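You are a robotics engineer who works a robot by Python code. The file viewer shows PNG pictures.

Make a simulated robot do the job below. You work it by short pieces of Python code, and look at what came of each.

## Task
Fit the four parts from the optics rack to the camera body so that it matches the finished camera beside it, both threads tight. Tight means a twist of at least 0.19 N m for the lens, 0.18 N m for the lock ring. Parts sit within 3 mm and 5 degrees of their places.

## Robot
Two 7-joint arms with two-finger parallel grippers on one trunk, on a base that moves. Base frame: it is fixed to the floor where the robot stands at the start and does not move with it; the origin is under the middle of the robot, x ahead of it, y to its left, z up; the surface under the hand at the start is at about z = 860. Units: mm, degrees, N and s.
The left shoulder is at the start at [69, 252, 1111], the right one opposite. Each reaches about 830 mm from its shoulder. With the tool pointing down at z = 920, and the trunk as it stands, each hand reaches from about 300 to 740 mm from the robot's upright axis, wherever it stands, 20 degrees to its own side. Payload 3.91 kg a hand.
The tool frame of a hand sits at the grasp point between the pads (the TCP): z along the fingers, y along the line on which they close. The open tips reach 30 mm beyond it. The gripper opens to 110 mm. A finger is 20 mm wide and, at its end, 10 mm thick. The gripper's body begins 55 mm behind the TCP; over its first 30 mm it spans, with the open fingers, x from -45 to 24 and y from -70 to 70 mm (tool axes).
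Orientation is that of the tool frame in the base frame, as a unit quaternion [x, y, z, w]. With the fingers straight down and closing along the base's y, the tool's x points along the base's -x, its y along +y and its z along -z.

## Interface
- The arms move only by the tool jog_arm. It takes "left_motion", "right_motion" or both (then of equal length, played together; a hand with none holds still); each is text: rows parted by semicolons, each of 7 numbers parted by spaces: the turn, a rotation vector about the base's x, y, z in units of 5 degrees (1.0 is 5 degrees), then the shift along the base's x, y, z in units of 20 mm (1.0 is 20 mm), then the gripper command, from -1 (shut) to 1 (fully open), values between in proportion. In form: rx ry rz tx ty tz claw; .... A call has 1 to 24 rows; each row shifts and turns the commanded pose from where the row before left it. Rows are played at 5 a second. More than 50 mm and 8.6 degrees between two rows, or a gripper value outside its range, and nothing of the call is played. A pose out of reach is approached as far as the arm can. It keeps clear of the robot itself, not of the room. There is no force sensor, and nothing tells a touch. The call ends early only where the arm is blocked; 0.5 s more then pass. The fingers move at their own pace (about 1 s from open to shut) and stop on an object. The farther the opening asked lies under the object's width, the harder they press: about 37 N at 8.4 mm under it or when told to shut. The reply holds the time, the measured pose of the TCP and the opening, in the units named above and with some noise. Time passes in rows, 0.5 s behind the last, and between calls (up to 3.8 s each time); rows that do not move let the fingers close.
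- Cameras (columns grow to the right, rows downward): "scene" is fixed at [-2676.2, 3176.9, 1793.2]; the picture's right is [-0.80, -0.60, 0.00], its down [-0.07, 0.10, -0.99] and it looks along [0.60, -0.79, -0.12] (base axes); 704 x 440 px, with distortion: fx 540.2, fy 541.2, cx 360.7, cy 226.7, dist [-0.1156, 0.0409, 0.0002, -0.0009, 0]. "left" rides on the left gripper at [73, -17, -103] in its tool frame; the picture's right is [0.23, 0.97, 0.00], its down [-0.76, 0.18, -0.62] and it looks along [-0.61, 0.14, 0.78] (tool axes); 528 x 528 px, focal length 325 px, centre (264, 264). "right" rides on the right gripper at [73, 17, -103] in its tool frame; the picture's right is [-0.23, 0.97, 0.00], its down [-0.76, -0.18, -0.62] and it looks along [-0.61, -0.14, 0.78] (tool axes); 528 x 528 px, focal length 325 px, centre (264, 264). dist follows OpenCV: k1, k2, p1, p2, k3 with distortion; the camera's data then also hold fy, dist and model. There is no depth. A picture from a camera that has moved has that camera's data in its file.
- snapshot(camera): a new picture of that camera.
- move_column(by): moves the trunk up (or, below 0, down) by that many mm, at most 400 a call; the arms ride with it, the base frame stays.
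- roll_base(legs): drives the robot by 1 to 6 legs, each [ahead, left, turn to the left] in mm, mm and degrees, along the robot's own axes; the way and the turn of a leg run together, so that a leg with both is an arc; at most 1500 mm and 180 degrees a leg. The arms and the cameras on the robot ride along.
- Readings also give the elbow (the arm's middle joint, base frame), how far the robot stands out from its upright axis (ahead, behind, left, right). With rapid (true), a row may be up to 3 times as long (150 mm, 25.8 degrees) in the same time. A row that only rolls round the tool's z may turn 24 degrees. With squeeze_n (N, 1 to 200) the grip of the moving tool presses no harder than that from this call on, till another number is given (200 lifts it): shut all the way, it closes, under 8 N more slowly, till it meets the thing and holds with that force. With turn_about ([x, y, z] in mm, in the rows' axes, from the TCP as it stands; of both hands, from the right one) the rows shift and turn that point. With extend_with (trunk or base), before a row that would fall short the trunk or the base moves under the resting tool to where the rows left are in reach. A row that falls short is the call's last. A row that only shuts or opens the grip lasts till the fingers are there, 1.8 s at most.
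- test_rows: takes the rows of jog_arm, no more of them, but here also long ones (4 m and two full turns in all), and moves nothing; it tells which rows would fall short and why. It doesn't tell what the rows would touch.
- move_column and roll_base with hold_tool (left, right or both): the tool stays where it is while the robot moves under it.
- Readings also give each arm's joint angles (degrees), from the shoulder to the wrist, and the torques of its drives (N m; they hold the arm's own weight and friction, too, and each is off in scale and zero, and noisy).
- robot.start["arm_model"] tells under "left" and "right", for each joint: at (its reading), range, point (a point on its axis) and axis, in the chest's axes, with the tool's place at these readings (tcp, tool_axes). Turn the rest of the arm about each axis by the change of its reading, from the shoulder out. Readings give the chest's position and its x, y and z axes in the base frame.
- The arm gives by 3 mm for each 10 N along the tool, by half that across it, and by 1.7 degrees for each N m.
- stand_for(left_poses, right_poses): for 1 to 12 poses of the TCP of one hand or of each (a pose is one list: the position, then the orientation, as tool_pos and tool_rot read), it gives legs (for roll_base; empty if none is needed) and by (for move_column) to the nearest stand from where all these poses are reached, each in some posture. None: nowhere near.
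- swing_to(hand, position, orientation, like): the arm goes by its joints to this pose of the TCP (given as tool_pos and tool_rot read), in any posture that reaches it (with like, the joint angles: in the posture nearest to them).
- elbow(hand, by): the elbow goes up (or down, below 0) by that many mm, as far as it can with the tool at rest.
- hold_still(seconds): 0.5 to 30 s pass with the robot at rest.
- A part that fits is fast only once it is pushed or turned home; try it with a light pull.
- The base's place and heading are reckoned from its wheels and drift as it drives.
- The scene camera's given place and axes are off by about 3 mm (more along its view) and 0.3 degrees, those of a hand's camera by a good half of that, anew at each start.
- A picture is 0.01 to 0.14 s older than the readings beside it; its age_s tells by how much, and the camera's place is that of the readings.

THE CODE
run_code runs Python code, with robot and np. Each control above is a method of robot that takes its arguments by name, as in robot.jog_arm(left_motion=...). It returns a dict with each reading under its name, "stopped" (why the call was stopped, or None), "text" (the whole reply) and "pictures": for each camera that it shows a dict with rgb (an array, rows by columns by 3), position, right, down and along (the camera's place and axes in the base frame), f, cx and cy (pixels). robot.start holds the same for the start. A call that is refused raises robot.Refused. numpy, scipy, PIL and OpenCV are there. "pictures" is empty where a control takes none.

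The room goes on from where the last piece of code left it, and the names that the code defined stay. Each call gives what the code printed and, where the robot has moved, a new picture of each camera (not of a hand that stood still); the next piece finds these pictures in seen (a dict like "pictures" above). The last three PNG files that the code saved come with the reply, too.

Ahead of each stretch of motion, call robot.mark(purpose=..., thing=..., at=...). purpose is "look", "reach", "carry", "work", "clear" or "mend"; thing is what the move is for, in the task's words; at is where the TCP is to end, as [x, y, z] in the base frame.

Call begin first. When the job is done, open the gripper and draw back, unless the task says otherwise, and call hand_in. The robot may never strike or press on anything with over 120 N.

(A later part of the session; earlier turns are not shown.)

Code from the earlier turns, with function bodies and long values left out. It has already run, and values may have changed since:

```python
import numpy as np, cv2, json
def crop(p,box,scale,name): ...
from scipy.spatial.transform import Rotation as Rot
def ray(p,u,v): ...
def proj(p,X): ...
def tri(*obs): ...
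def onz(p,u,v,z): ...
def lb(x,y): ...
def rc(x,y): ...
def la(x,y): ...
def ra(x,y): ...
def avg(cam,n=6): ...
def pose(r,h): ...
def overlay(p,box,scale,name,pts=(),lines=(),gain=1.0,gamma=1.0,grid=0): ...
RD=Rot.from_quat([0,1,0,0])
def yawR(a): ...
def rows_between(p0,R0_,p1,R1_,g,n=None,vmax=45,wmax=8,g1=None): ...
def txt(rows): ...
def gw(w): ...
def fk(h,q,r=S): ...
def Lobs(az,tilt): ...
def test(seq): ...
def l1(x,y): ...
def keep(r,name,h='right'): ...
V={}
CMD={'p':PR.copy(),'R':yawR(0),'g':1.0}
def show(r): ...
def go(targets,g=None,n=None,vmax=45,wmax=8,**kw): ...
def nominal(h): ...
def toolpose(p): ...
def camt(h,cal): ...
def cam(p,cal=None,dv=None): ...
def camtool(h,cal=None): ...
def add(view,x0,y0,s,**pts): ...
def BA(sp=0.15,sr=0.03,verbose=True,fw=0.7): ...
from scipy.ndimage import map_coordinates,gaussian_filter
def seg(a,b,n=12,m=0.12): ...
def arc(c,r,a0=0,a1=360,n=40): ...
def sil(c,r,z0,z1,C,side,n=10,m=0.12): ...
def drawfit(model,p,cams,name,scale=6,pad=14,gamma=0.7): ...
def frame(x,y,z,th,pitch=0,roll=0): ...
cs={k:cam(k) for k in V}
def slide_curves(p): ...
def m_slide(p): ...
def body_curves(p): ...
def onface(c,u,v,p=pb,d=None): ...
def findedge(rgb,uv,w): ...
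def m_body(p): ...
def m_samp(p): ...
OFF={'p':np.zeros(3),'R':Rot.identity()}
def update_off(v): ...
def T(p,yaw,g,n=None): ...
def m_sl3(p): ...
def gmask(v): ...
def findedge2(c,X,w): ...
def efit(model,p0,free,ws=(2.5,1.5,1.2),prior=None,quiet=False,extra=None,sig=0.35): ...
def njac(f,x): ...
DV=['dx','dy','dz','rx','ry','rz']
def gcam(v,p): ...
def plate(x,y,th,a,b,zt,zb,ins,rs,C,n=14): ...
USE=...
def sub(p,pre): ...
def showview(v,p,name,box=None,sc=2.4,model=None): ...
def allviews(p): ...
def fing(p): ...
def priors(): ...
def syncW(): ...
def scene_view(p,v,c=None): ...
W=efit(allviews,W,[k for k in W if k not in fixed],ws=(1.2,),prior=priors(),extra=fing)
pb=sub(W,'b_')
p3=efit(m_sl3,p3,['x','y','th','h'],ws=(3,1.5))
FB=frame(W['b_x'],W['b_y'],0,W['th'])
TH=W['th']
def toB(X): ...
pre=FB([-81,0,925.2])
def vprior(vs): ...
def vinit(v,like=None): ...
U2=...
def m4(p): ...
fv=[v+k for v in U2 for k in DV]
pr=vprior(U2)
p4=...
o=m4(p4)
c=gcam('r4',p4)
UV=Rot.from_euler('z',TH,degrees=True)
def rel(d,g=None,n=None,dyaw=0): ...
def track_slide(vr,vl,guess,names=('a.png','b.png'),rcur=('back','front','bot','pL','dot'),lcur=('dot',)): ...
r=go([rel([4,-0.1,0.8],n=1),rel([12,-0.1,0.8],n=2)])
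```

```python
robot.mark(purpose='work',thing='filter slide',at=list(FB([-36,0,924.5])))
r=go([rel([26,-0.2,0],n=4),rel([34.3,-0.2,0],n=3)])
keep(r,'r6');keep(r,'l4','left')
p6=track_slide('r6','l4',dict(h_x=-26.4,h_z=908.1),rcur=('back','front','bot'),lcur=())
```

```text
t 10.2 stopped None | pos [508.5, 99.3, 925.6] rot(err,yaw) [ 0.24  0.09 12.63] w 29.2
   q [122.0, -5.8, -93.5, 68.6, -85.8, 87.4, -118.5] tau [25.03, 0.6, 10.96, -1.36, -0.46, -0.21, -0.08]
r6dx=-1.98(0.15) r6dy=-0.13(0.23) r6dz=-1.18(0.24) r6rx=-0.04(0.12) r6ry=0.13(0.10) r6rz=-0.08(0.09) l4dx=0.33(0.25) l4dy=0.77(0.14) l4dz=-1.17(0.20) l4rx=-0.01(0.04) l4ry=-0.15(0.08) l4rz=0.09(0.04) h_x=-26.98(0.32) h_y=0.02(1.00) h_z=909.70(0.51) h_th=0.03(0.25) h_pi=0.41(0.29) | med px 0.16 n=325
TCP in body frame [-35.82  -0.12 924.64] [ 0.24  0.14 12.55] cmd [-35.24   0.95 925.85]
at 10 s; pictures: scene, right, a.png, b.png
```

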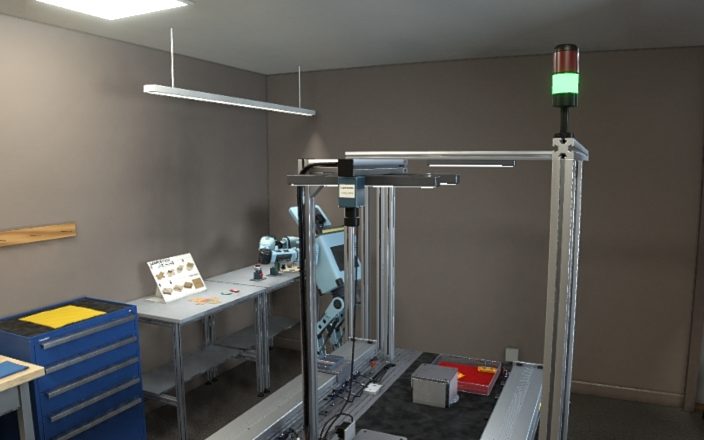

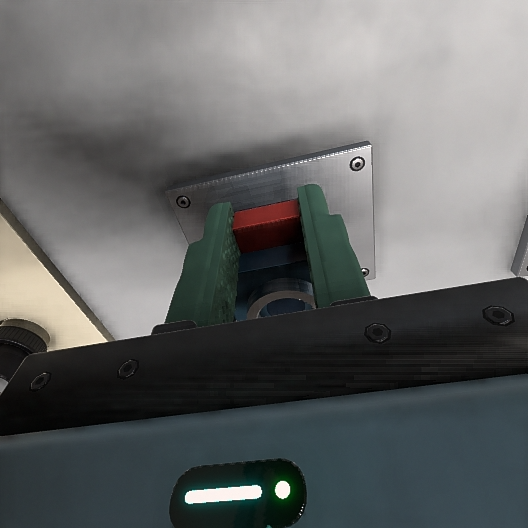

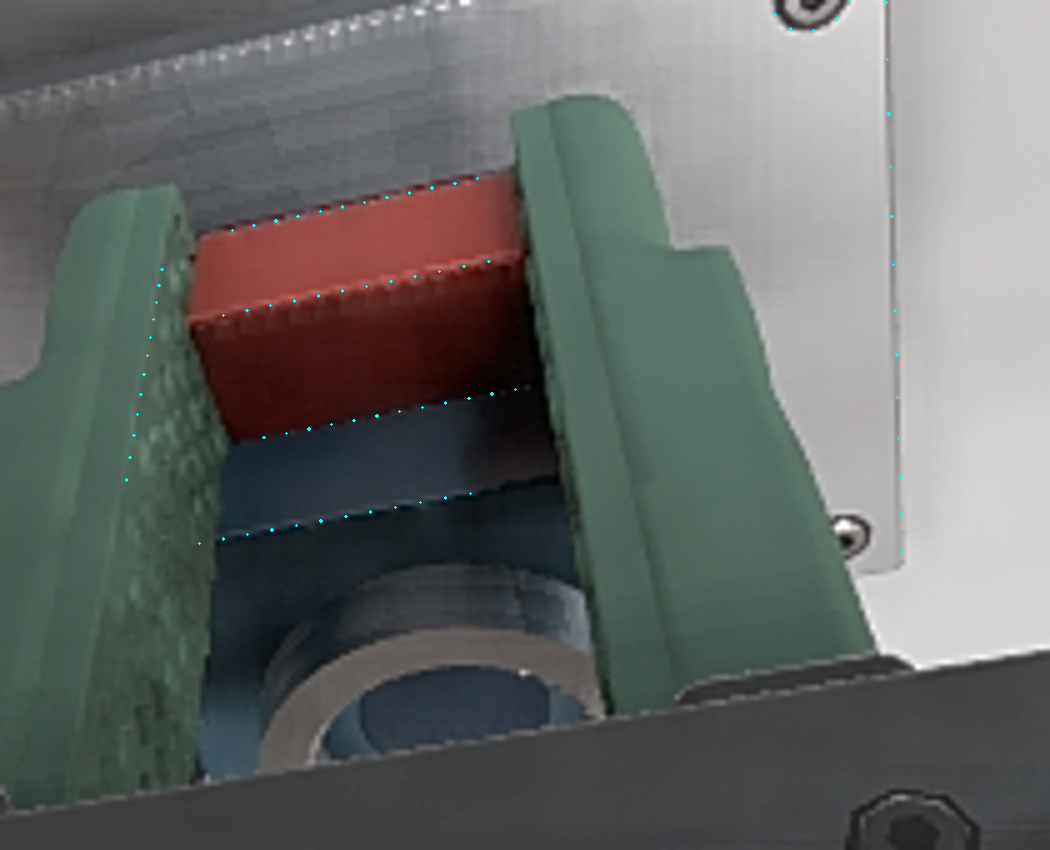

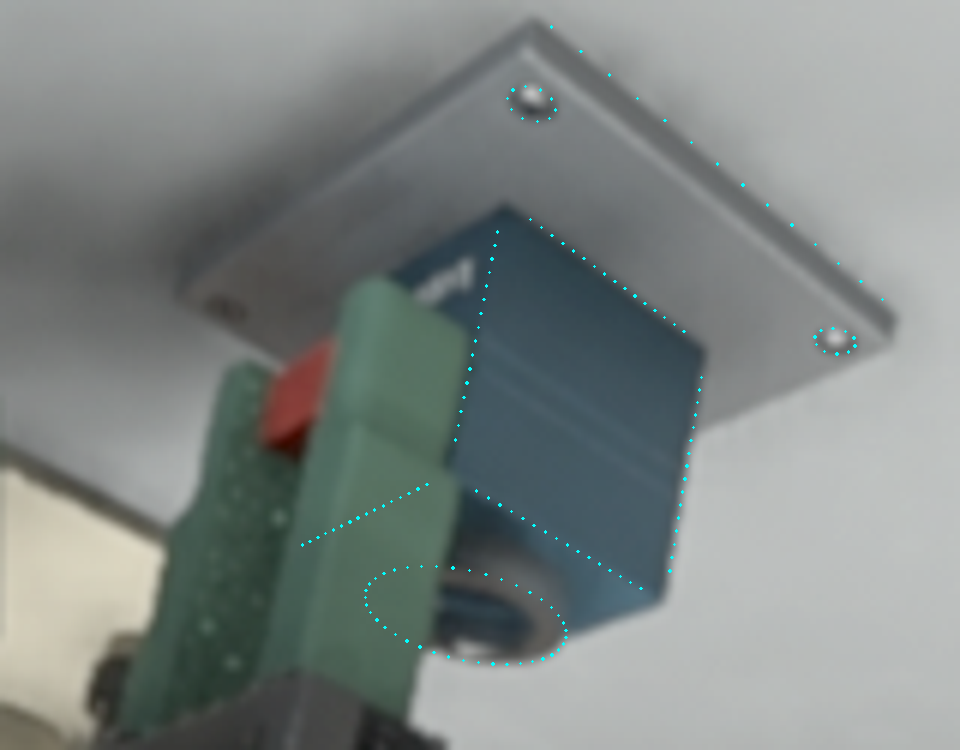

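```python
cs['l0']=gcam('l0',W);cs['l1']=gcam('l1',W)
psm=dict(x=W['S_x'],y=W['S_y'],th=TH,zt=pb['zt'],zb=pb['zb'],gap=1.7,tz=909,h=15.5)
psm=efit(m_samp,psm,['gap','tz','h','x','y'],ws=(2.5,1.5),prior=dict(x=0.3,y=0.3))
def jac(r,h='right'):
    q=np.array(r[h+'_joint angles']);p0,R0_,_=fk(h,q,r);J=np.zeros((6,7))
    for i in range(7):
        d=q.copy();d[i]+=0.01;p1,R1_,_=fk(h,d,r)
        J[:3,i]=(p1-p0)/1000/np.radians(0.01);J[3:,i]=Rot.from_matrix(R1_@R0_.T).as_rotvec()/np.radians(0.01)
    return J
J=jac(r);J[:3]=UV.inv().as_matrix()@J[:3];J[3:]=UV.inv().as_matrix()@J[3:];print(J)
print(r['text'])
```

```text
gap=0.94(0.11) tz=908.73(0.13) h=16.36(0.15) x=519.62(0.06) y=305.87(0.03) | med px 0.18 n=254
[[ 0.18  0.25  0.01 -0.27 -0.17 -0.09  0.  ]
 [-0.04 -0.5   0.21  0.16  0.09 -0.17 -0.  ]
 [ 0.44  0.02  0.3  -0.02 -0.   -0.   -0.  ]
 [-0.22  0.05  0.99 -0.04  0.48 -0.88  0.  ]
 [-0.98 -0.01 -0.12  0.07  0.88  0.48  0.  ]
 [-0.   -1.    0.05  1.   -0.04 -0.   -1.  ]]
t: 10.2
left_tool_pos: [409.2, 268.5, 1047.6]
left_tool_rot: [0.341, 0.89, -0.107, 0.282]
left_gripper_width: 109.9
left_joint angles: [126.4, 81.7, -77.1, 137.4, -83.6, 69.0, -163.6]
left_joint torques: [7.84, -1.15, 7.61, -2.47, -0.11, -0.54, 0.03]
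left_elbow: [146.0, 578.5, 1128.3]
right_tool_pos: [508.5, 99.3, 925.6]
right_tool_rot: [-0.11, 0.994, 0.002, -0.001]
right_gripper_width: 29.2
right_joint angles: [122.0, -5.8, -93.5, 68.6, -85.8, 87.4, -118.5]
right_joint torques: [25.03, 0.6, 10.96, -1.36, -0.46, -0.21, -0.08]
right_elbow: [398.3, -187.5, 1122.6]
right joints allow a turn about the tool's z of: [290.0, -50.0]
trunk travel left (down, up): [-375.0, 139.0]
robot x, y, heading: [-3.3, 0.0, -0.1]
stands out: [556.0, 300.0, 645.0, 312.0]
chest position: [52.1, -0.0, 1120.2]
chest axes: [[0.8749, -0.0001, -0.4843], [0.0001, 1.0, 0.0001], [0.4843, -0.0001, 0.8749]]
at 10 s; pictures: none, as the robot has not moved
```

```python
r=go([rel([1.5,0,0],n=1)])
keep(r,'r7');keep(r,'l5','left')
def locate(v,use,box=None,name='a.png',extra=None,ws=(4,2.5,1.5,1.2),init=None,sc=None):
    USE[v]=use
    def m(p):
        c=gcam(v,p);return scene_view(p,v,c)+([(c,X) for X in extra(c)] if extra else [])
    p=dict(W);p.update(vinit(v,init));fv=[v+k for k in DV]
    p=efit(m,p,fv,ws=ws,prior=vprior([v]),quiet=True);V[v]['dv']=np.array([p[k] for k in fv]);W.update({k:p[k] for k in fv})
    c=gcam(v,p);print(v,'TCP(B)',toB(c['P']),'rot',(c['Q']*RD.inv()).as_euler('xyz',degrees=True),'cmd',toB(CMD['p']),'dv',V[v]['dv'],'sd',np.array([efit.sd[k] for k in fv]))
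    if name:showview(v,p,name,box=box,sc=sc or (2.4 if box is None else 1000/(box[2]-box[0])),model=m(p))
    return c
ex=lambda c:[FB(seg([-pb['a']/2,-20,pb['zt']],[-pb['a']/2,8,pb['zt']],12)),FB(arc([0,0,pb['zm']],pb['ro'],130,260,16)),FB(arc([0,0,pb['zm']],pb['ri'],130,260,12))]
for v in ['r6','r7']:locate(v,dict(rack=[(3,1)],bp=[(3,0),(2,0),(0,1)],bs=[0,1]),extra=ex,box=(140,130,400,330))
```

```text
t 10.4 stopped None | pos [508.5, 99.3, 925.6] rot(err,yaw) [ 0.24  0.09 12.63] w 29.2
   q [122.0, -5.8, -93.5, 68.5, -85.7, 87.4, -118.5] tau [24.99, 2.26, 10.81, -2.14, -0.97, -0.28, -0.15]
r6 TCP(B) [-33.7   -0.1  925.33] rot [ 0.36  0.12 12.76] cmd [-33.74   0.95 925.85] dv [ 0.08  0.36 -0.49  0.08  0.14  0.13] sd [0.1  0.11 0.12 0.06 0.08 0.08]
r7 TCP(B) [-33.66  -0.09 925.28] rot [ 0.37  0.14 12.74] cmd [-33.74   0.95 925.85] dv [ 0.08  0.35 -0.59  0.08  0.12  0.11] sd [0.1  0.11 0.12 0.06 0.08 0.08]
at 10 s; pictures: scene, a.png
```

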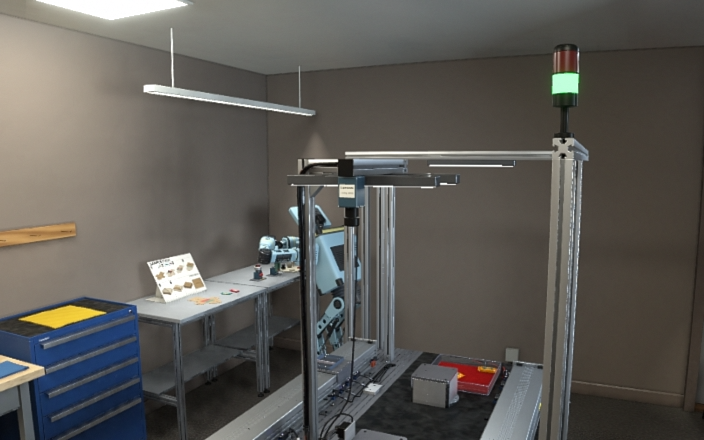

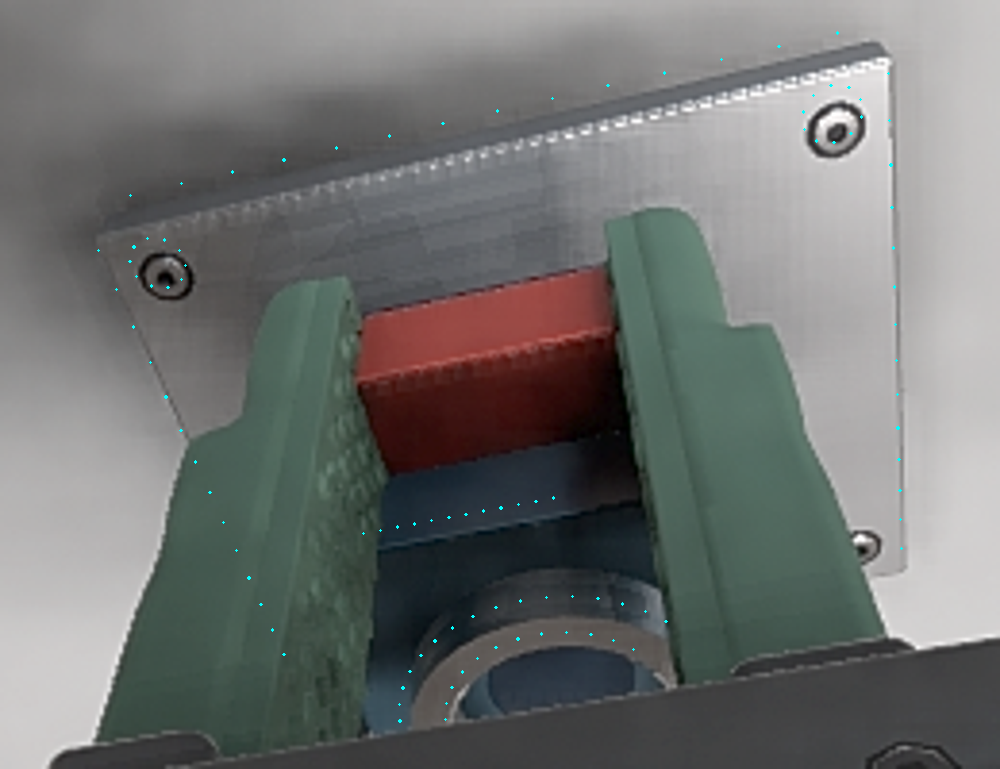

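```python
def gradimg(v):
    p=V[v]
    if 'grad' not in p:
        a=gaussian_filter(np.sqrt(p['rgb'].astype(float)/255),(0.8,0.8,0));p['grad']=(np.gradient(a,axis=1),np.gradient(a,axis=0))
    return p['grad']
def coarse(v,out,rng=3.0,st=0.5):
    c=out[0][0];gx,gy=gradimg(v);X=np.concatenate([x for _,x in out]);N=[]
    for _,x in out:
        t=np.gradient(proj(c,x),axis=0);t/=np.linalg.norm(t,axis=1)[:,None]+1e-9;N.append(np.stack([-t[:,1],t[:,0]],1))
    N=np.concatenate(N);uv=proj(c,X);i=np.clip(uv.astype(int),0,527);ok=(uv.min(1)>8)&(uv.max(1)<520)&~gmask(v)[i[:,1],i[:,0]]
    X,N=X[ok],N[ok];g=np.arange(-rng,rng+.01,st);D=np.stack(np.meshgrid(g,g,g),-1).reshape(-1,3)
    uv=proj(c,X[None]-D[:,None]);s=0
    for ch in range(3):
        s=s+(map_coordinates(gx[...,ch],[uv[...,1]-.5,uv[...,0]-.5],order=1)*N[:,0]+map_coordinates(gy[...,ch],[uv[...,1]-.5,uv[...,0]-.5],order=1)*N[:,1])**2
    sc=np.tanh(np.sqrt(s)/0.06).mean(1)-0.002*(D**2).sum(1)
    return D[sc.argmax()]
def locate(v,use,box=None,name='a.png',extra=None,ws=(2,1.5,1.2),init=None,sc=None,rng=3.0):
    USE[v]=use
    def m(p):
        c=gcam(v,p);return scene_view(p,v,c)+([(c,X) for X in extra(c)] if extra else [])
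    p=dict(W);p.update(vinit(v,init));fv=[v+k for k in DV]
    if init is None:
        for k,d in zip(fv,coarse(v,m(p),rng)):p[k]+=d
    pr=vprior([v])
    p=efit(m,p,fv,ws=ws,prior=pr,quiet=True);V[v]['dv']=np.array([p[k] for k in fv]);W.update({k:p[k] for k in fv})
    c=gcam(v,p);print(v,'TCP(B)',toB(c['P']),'rot',(c['Q']*RD.inv()).as_euler('xyz',degrees=True),'cmd',toB(CMD['p']),'dv',V[v]['dv'],'sd',np.array([efit.sd[k] for k in fv]))
    if name:showview(v,p,name,box=box,sc=sc or (2.4 if box is None else 1000/(box[2]-box[0])),model=m(p))
    return c
r=robot.hold_still(seconds=0.5);show(r)
keep(r,'r8')
for v in ['r6','r7','r8']:locate(v,dict(rack=[(3,1)],bp=[(3,0),(2,0),(0,1)],bs=[0,1]),extra=ex,box=(140,130,400,330))
```

```text
t 10.9 stopped None | pos [508.5, 99.3, 925.6] rot(err,yaw) [ 0.24  0.09 12.63] w 29.2
   q [121.9, -5.8, -93.5, 68.5, -85.7, 87.4, -118.6] tau [25.63, 1.99, 10.75, -1.98, -0.82, -0.26, -0.1]
r6 TCP(B) [-35.85  -0.39 924.62] rot [ 0.33 -0.01 12.58] cmd [-33.74   0.95 925.85] dv [-1.95 -0.39 -1.2   0.09 -0.   -0.05] sd [0.1  0.12 0.14 0.07 0.07 0.06]
r7 TCP(B) [-35.74  -0.33 924.52] rot [ 0.29  0.01 12.6 ] cmd [-33.74   0.95 925.85] dv [-1.89 -0.35 -1.35  0.03 -0.02 -0.04] sd [0.1  0.12 0.13 0.07 0.07 0.06]
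r8 TCP(B) [-35.72  -0.27 924.47] rot [ 0.28  0.01 12.6 ] cmd [-33.74   0.95 925.85] dv [-1.88 -0.29 -1.4   0.01 -0.03 -0.04] sd [0.1  0.11 0.13 0.07 0.07 0.06]
at 11 s; pictures: scene, a.png
```

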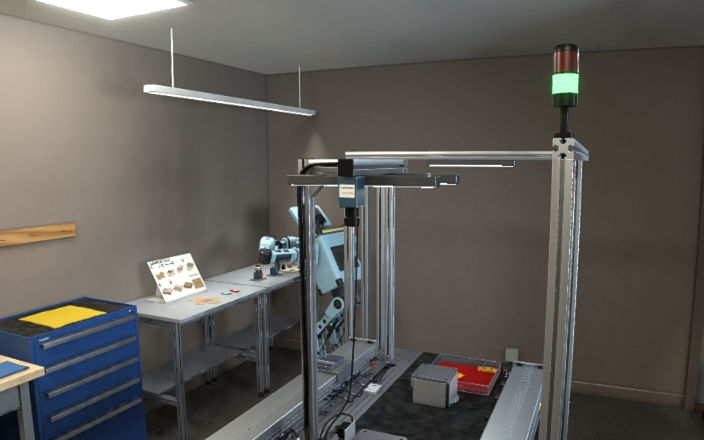

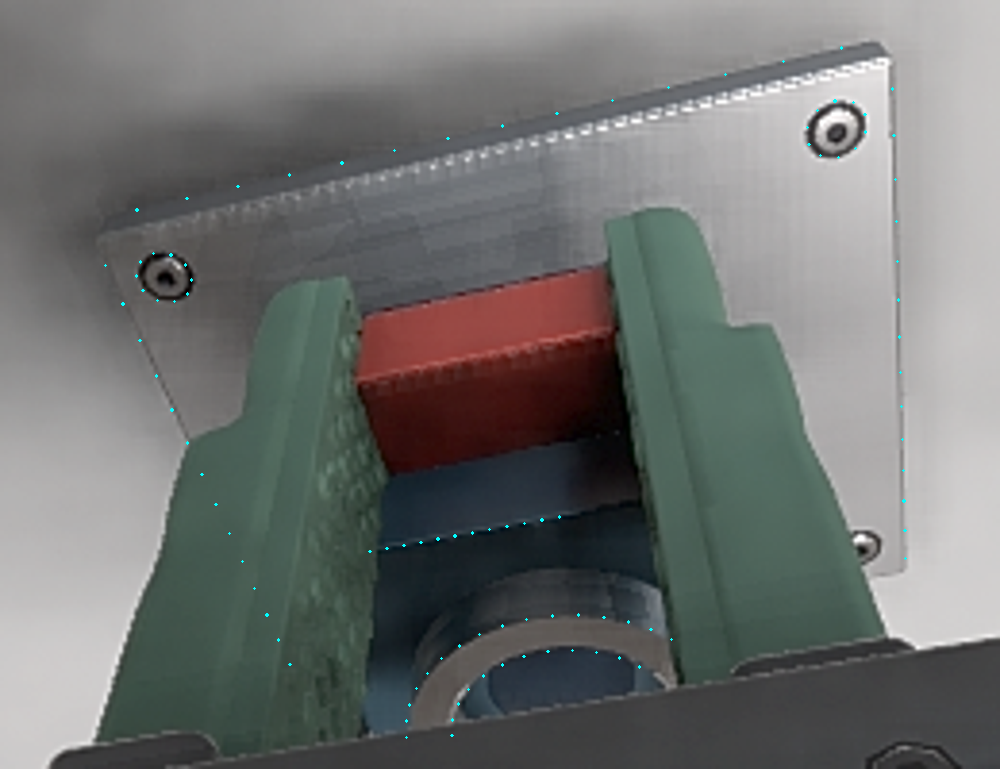

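```python
r=go([rel([4,0,0],n=3)])
keep(r,'r9')
c=locate('r9',dict(rack=[(3,1)],bp=[(3,0),(2,0),(0,1)],bs=[0,1]),extra=ex,box=(140,130,400,330))
```

```text
t 11.8 stopped None | pos [508.5, 99.3, 925.6] rot(err,yaw) [ 0.24  0.09 12.63] w 29.2
   q [121.9, -6.1, -93.5, 67.8, -85.6, 87.5, -118.9] tau [27.24, 4.0, 12.09, -4.27, -2.71, -1.5, -0.32]
r9 TCP(B) [-35.81  -0.34 924.62] rot [ 0.31  0.08 12.58] cmd [-29.74   0.95 925.85] dv [-2.02 -0.3  -1.25  0.07 -0.03 -0.05] sd [0.1  0.12 0.13 0.07 0.07 0.06]
at 12 s; pictures: scene, a.png
```

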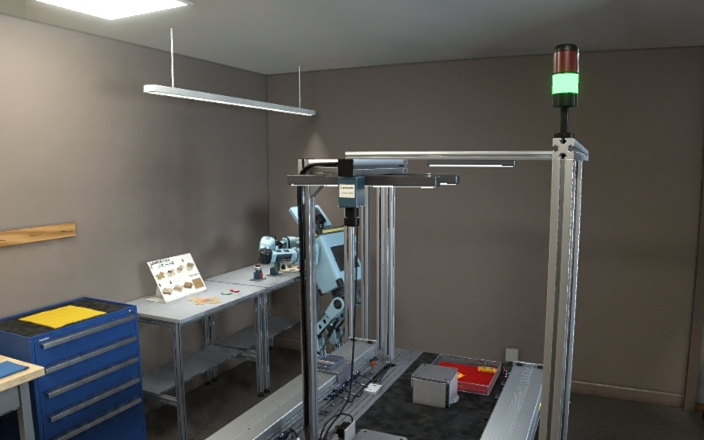

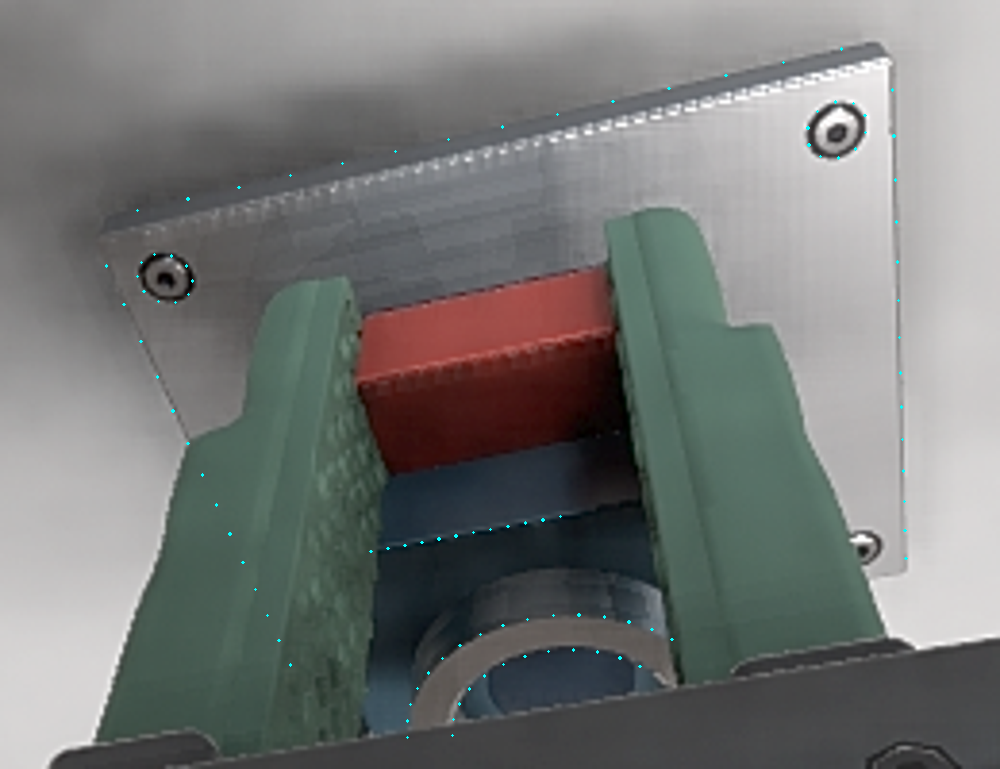

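```python
r=go([rel([-7.0,0,0],n=3)])
keep(r,'r10')
c=locate('r10',dict(rack=[(3,1)],bp=[(3,0),(2,0),(0,1)],bs=[0,1]),extra=ex,box=(140,130,400,330))
```

```text
t 12.6 stopped None | pos [508.5, 99.3, 925.6] rot(err,yaw) [ 0.23 -0.03 12.63] w 29.2
   q [122.0, -5.7, -93.4, 68.8, -85.8, 87.4, -118.4] tau [25.43, 1.57, 11.25, -0.68, -0.23, -0.09, -0.05]
r10 TCP(B) [-35.92  -0.32 924.67] rot [ 0.32 -0.05 12.64] cmd [-36.74   0.95 925.85] dv [-2.07 -0.29 -1.18  0.08 -0.02 -0.02] sd [0.1  0.12 0.14 0.07 0.07 0.06]
at 13 s; pictures: scene, a.png
```

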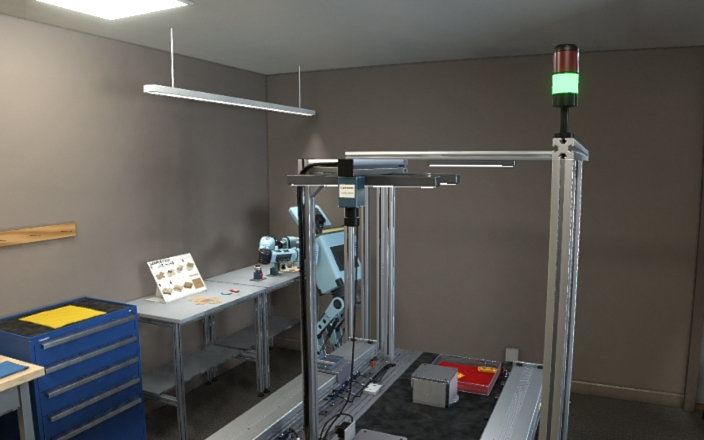

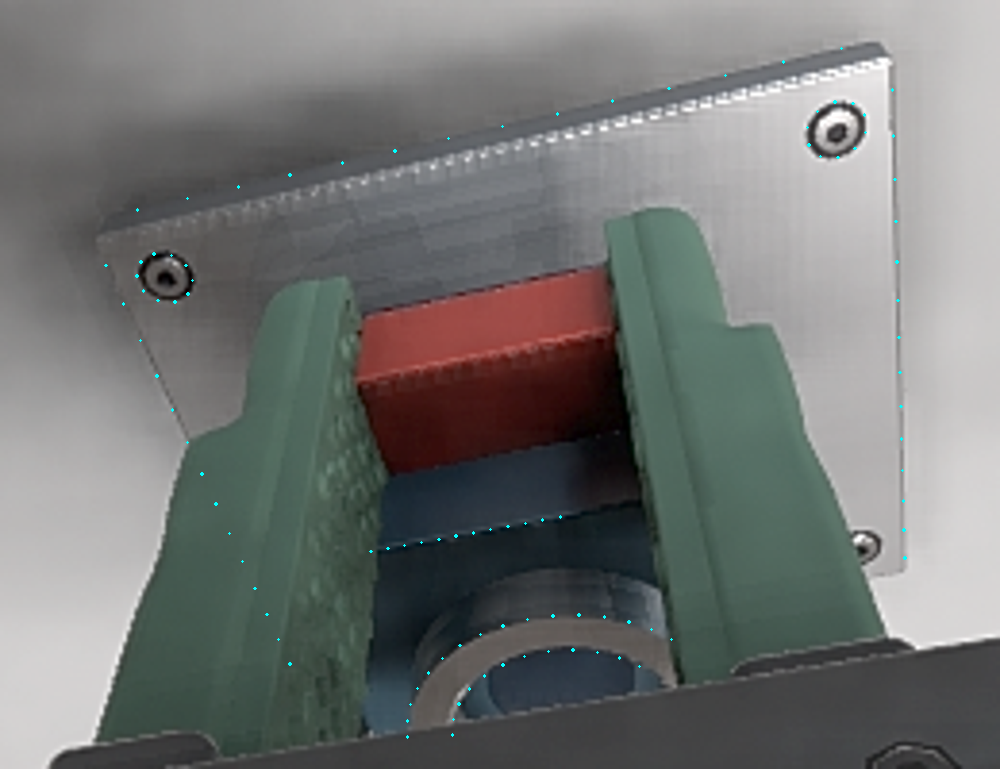

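```python
for v in ['r0','r1','r2','l0','l1','r6','r5']:cs[v]=gcam(v,W) if v+'dx' in W else cam(v)
def cyl(c,x,y,r,z0,z1,top=True,bot=True,sils=True,topnear=True):
    C=c['position'];az=np.degrees(np.arctan2(C[1]-y,C[0]-x));out=[]
    if top=='near':out.append(arc([x,y,z1],r,az-80,az+80,14))
    elif top=='wide':out.append(arc([x,y,z1],r,az-115,az+115,18))
    elif top:out.append(arc([x,y,z1],r,az,az+360,28))
    if bot:out.append(arc([x,y,z0],r,az-75,az+75,14))
    if sils:out+=[sil([x,y],r,z0,z1,C,s,6) for s in (1,-1)]
    return [(c,X) for X in out]
def m_lens(p):
    out=[]
    for v in ['r0','r1','l1','r2','l0']:
        c=cs[v];x,y=p['x'],p['y']
        out+=cyl(c,x,y,p['rc'],p['c0'],p['c1'],top='near' if v in('r1','r2') else False)
        if v!='r2':out+=cyl(c,x,y,p['rt'],p['t0'],p['t1'],top=v!='l1',sils=False)
        if v in('r1','l1','r0'):out+=cyl(c,x,y,p['rb'],p['t0']-14,p['t0'],top=False,bot=False)
        if v in('r1','r0'):out.append((c,arc([x,y,p['t1']],p['rg'],n=24)))
    return out
pl=dict(x=630.2,y=-84.4,rc=18,c0=874,c1=885,rt=13.3,t0=907,t1=914.6,rb=14,rg=11.5)
drawfit(m_lens,pl,[cs['r1'],cs['l1']],'a.png')
pl=efit(m_lens,pl,list(pl),ws=(3,2,1.3))
drawfit(m_lens,pl,[cs['r1'],cs['l1']],'b.png',gamma=0.5)
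drawfit(m_lens,pl,[cs['r0'],cs['r2']],'c.png',gamma=0.5)
```

```text
x=628.50(0.11) y=-84.91(0.05) rc=18.77(0.07) c0=874.67(0.17) c1=887.11(0.20) rt=11.73(0.09) t0=905.40(0.19) t1=916.81(0.16) rb=14.76(0.11) rg=11.42(0.11) | med px 0.22 n=329
at 13 s; pictures: a.png, b.png, c.png
```

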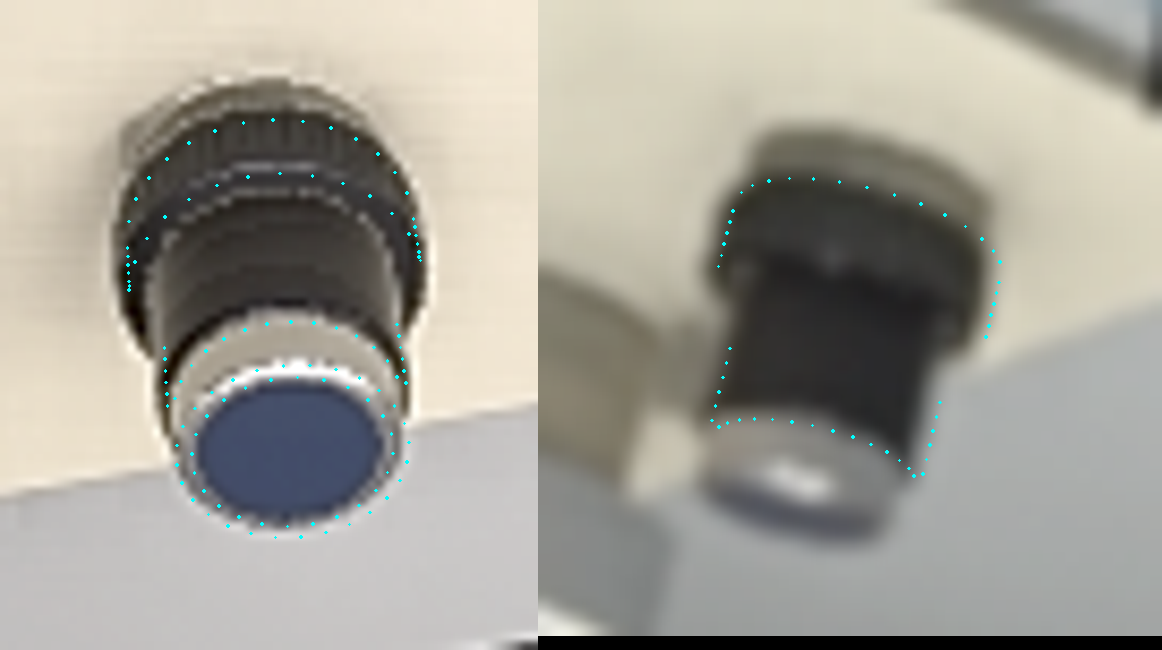

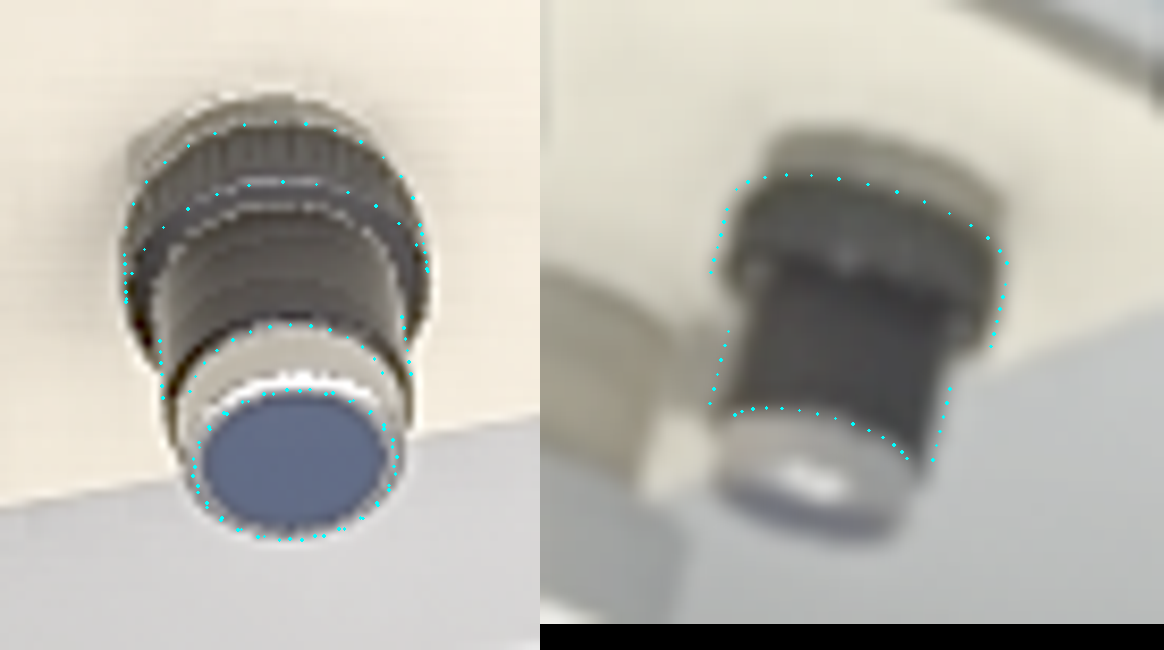

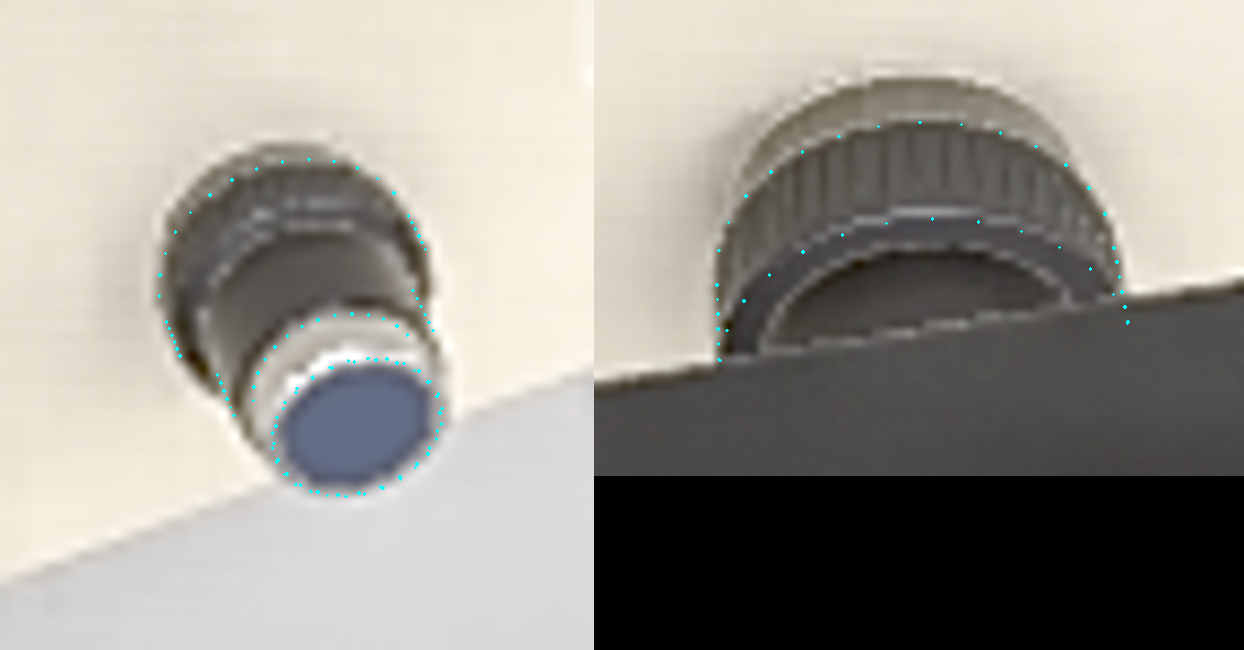

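```python
OFF['p']=UV.apply([0.2,-1.1,-1.2]);OFF['R']=Rot.from_rotvec([0.25,0.1,-0.05],degrees=True)
robot.mark(purpose='clear',thing='filter slide',at=list(FB([-44,0,965])))
r=go([rel([0,0,0],gw(46),1),rel([-8,0,12],gw(56),1),rel([-8,-10,48],gw(58),1)])
LP=np.array([628.6,-84.9])
robot.mark(purpose='reach',thing='lens',at=[LP[0],LP[1],962])
r=go([T([560,10,985],34,gw(58),3),T([LP[0]-6,LP[1]+6,975],52,gw(58),3),T([LP[0],LP[1],962],54,gw(58),1)])
keep(r,'r11');keep(r,'l6','left')
overlay(V['l6'],(155,95,295,220),6,'b.png',gamma=0.75)
```

```text
t 14.1 stopped None | pos [502.5, 88.9, 973.7] rot(err,yaw) [ 0.11 -0.01 12.63] w 58.3
   q [126.5, -3.5, -91.5, 72.0, -82.0, 90.5, -117.2] tau [24.4, 1.78, 11.07, -1.16, -0.06, -0.07, -0.03]
t 15.8 stopped None | pos [604.5, -53.5, 978.6] rot(err,yaw) [-0.47  0.08 46.67] w 58.3
   q [121.2, 10.4, -82.3, 64.8, -91.9, 98.3, -172.4] tau [27.85, -0.81, 10.13, 0.64, -0.08, -0.09, -0.02]
at 16 s; pictures: scene, right, b.png
```

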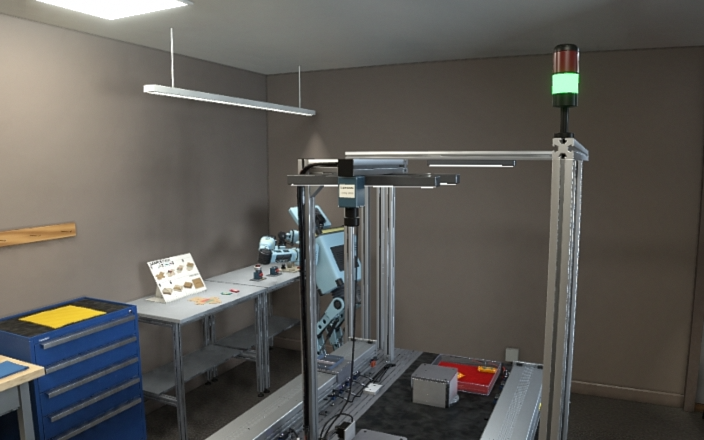

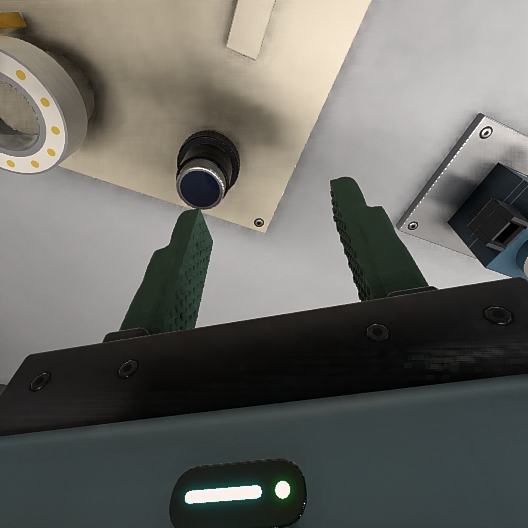

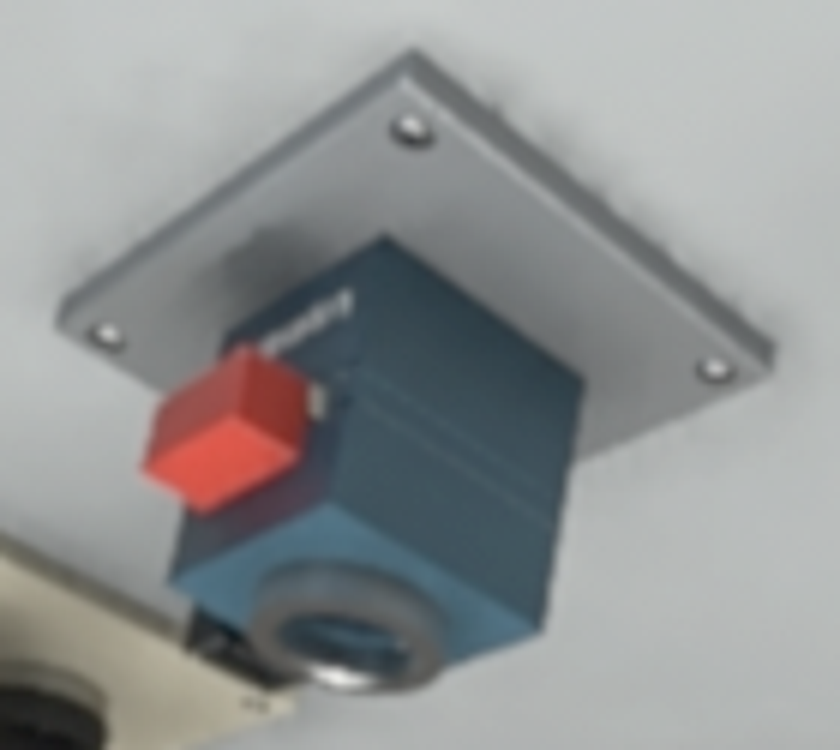

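```python
print(r['text'])
c=locate('r11',dict(rack=[(3,0),(1,0)],bp=[(2,1),(0,1),(1,0)],bs=[0,2],body=['bym','vMM','txp'],obj='l'),name='a.png')
overlay(V['r11'],(430,140,528,290),7,'b.png',gamma=0.5)
overlay(V['r11'],(0,0,260,230),4.5,'c.png',gamma=0.7)
```

```text
t: 15.8
left_tool_pos: [409.3, 267.9, 1048.3]
left_tool_rot: [0.341, 0.891, -0.108, 0.281]
left_gripper_width: 109.9
left_joint angles: [126.7, 81.7, -76.9, 137.4, -83.4, 69.2, -163.6]
left_joint torques: [7.46, -1.61, 7.34, -2.32, -0.17, -0.61, 0.03]
left_elbow: [143.8, 578.5, 1124.8]
right_tool_pos: [604.5, -53.5, 978.6]
right_tool_rot: [-0.396, 0.918, -0.004, 0.001]
right_gripper_width: 58.3
right_joint angles: [121.2, 10.4, -82.3, 64.8, -91.9, 98.3, -172.4]
right_joint torques: [27.85, -0.81, 10.13, 0.64, -0.08, -0.09, -0.02]
right_elbow: [403.2, -283.3, 1124.7]
right hand out of reach, approached as far as the arm can: row 6 (row 6: joint 7 at its end (1 is at the shoulder); short by 30.0 mm and 5.0 degrees)
right joints allow a turn about the tool's z of: [340.0, 0.0]
trunk travel left (down, up): [-375.0, 139.0]
robot x, y, heading: [-3.3, 0.0, -0.1]
stands out: [661.0, 300.0, 645.0, 355.0]
chest position: [51.8, 0.6, 1118.3]
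chest axes: [[0.8739, 0.0, -0.4861], [0.0, 1.0, 0.0], [0.4861, 0.0, 0.8739]]
r11 TCP(B) [  22.54 -171.37  978.73] rot [-0.59  0.1  46.62] cmd [  39.51 -203.67  963.2 ] dv [-0.31 -1.91  0.02 -0.13 -0.12  0.07] sd [0.12 0.12 0.09 0.05 0.05 0.03]
at 16 s; pictures: a.png, b.png, c.png
```

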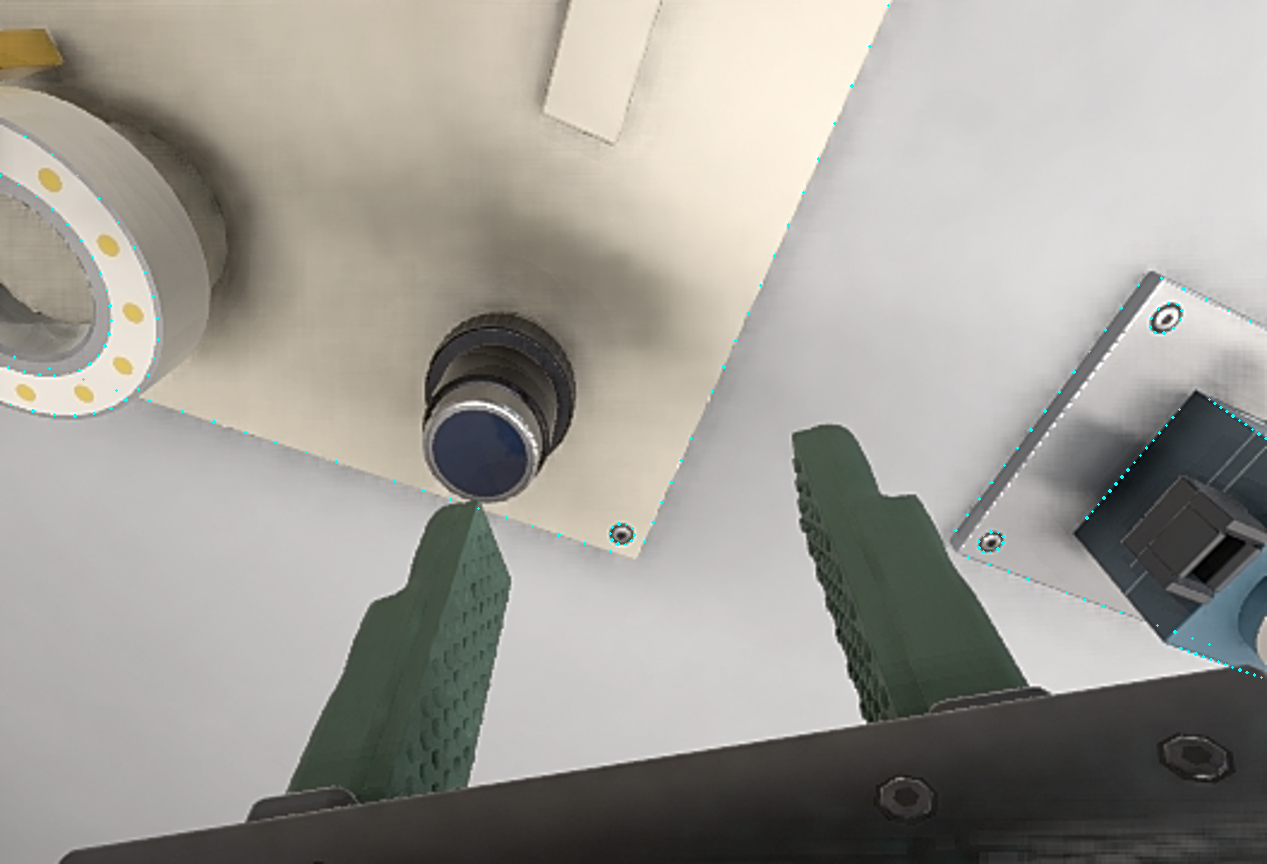

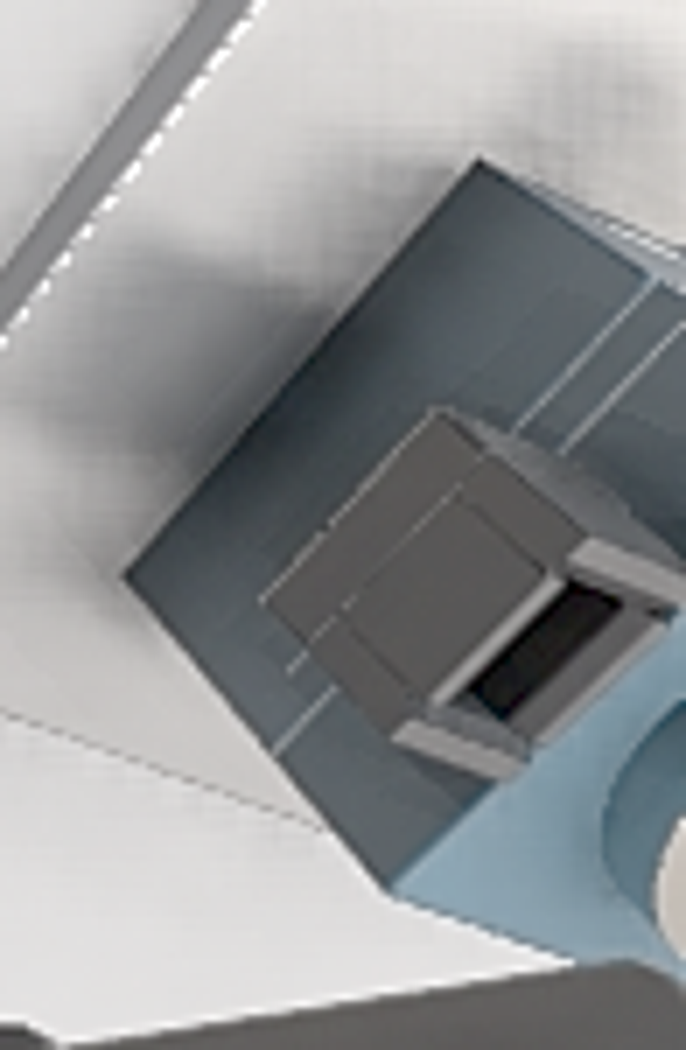

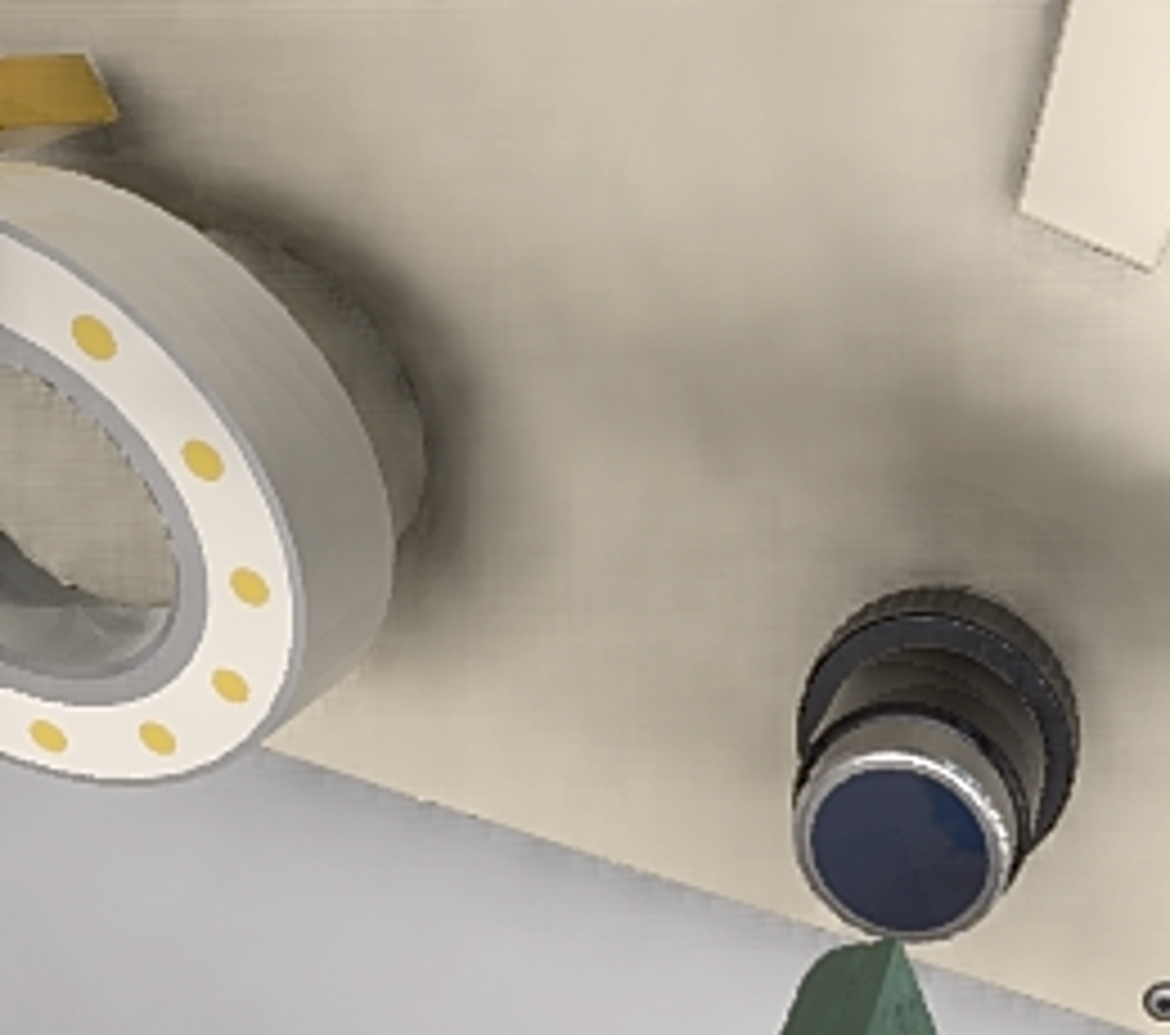

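```python
cs['r11']=gcam('r11',W)
def lens_curves(c,p,kinds):
    x,y=p['x'],p['y'];C=c['position'];az=np.degrees(np.arctan2(C[1]-y,C[0]-x));az=p.get('az',az)
    D=dict(c0=lambda:[arc([x,y,p['c0']],p['rc'],az-70,az+70,14)],c1=lambda:[arc([x,y,p['c1']],p['rc'],az-75,az+75,14)],
      c1s=lambda:[arc([x,y,p['c1']],p['rc'],az+88,az+112,4),arc([x,y,p['c1']],p['rc'],az-112,az-88,4)],
      b0=lambda:[arc([x,y,p['c1']],p['rb'],az-60,az+60,12)],
      cs=lambda:[sil([x,y],p['rc'],p['c0'],p['c1'],C,s,5) for s in(1,-1)],bs=lambda:[sil([x,y],p['rb'],p['t0']-10,p['t0'],C,s,5) for s in(1,-1)],
      t0=lambda:[arc([x,y,p['t0']],p['rt'],az-65,az+65,12)],far=lambda:[arc([x,y,p['t1']],p['rf'],az+110,az+250,14)],g=lambda:[arc([x,y,p['t1']],p['rg'],n=28)])
    return sum([D[k]() for k in kinds],[])
def m_lens(p):
    out=[]
    for v,ks in [('r11',['c0','c1','c1s','b0','t0','far','g']),('r1',['c0','cs','c1s','bs','t0','far','g']),('r2',['c0','cs','b0']),('r0',['c0','cs','g','t0']),('l1',['c0','t0'])]:
        out+=[(cs[v],X) for X in lens_curves(cs[v],p,ks)]
    return out
pl.update(rt=13,rf=13,c1=886.3,t0=907,rg=10.8)
pl=efit(m_lens,pl,list(pl),ws=(2,1.3,1.1))
drawfit(m_lens,pl,[cs['r11'],cs['r1']],'b.png',gamma=0.5)
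```

```text
x=628.49(0.11) y=-84.95(0.03) rc=18.94(0.06) c0=874.96(0.16) c1=886.48(0.25) rt=12.97(0.13) t0=906.77(0.21) t1=916.19(0.21) rb=14.72(0.10) rg=10.72(0.04) rf=12.52(0.09) | med px 0.18 n=296
at 16 s; pictures: b.png
```

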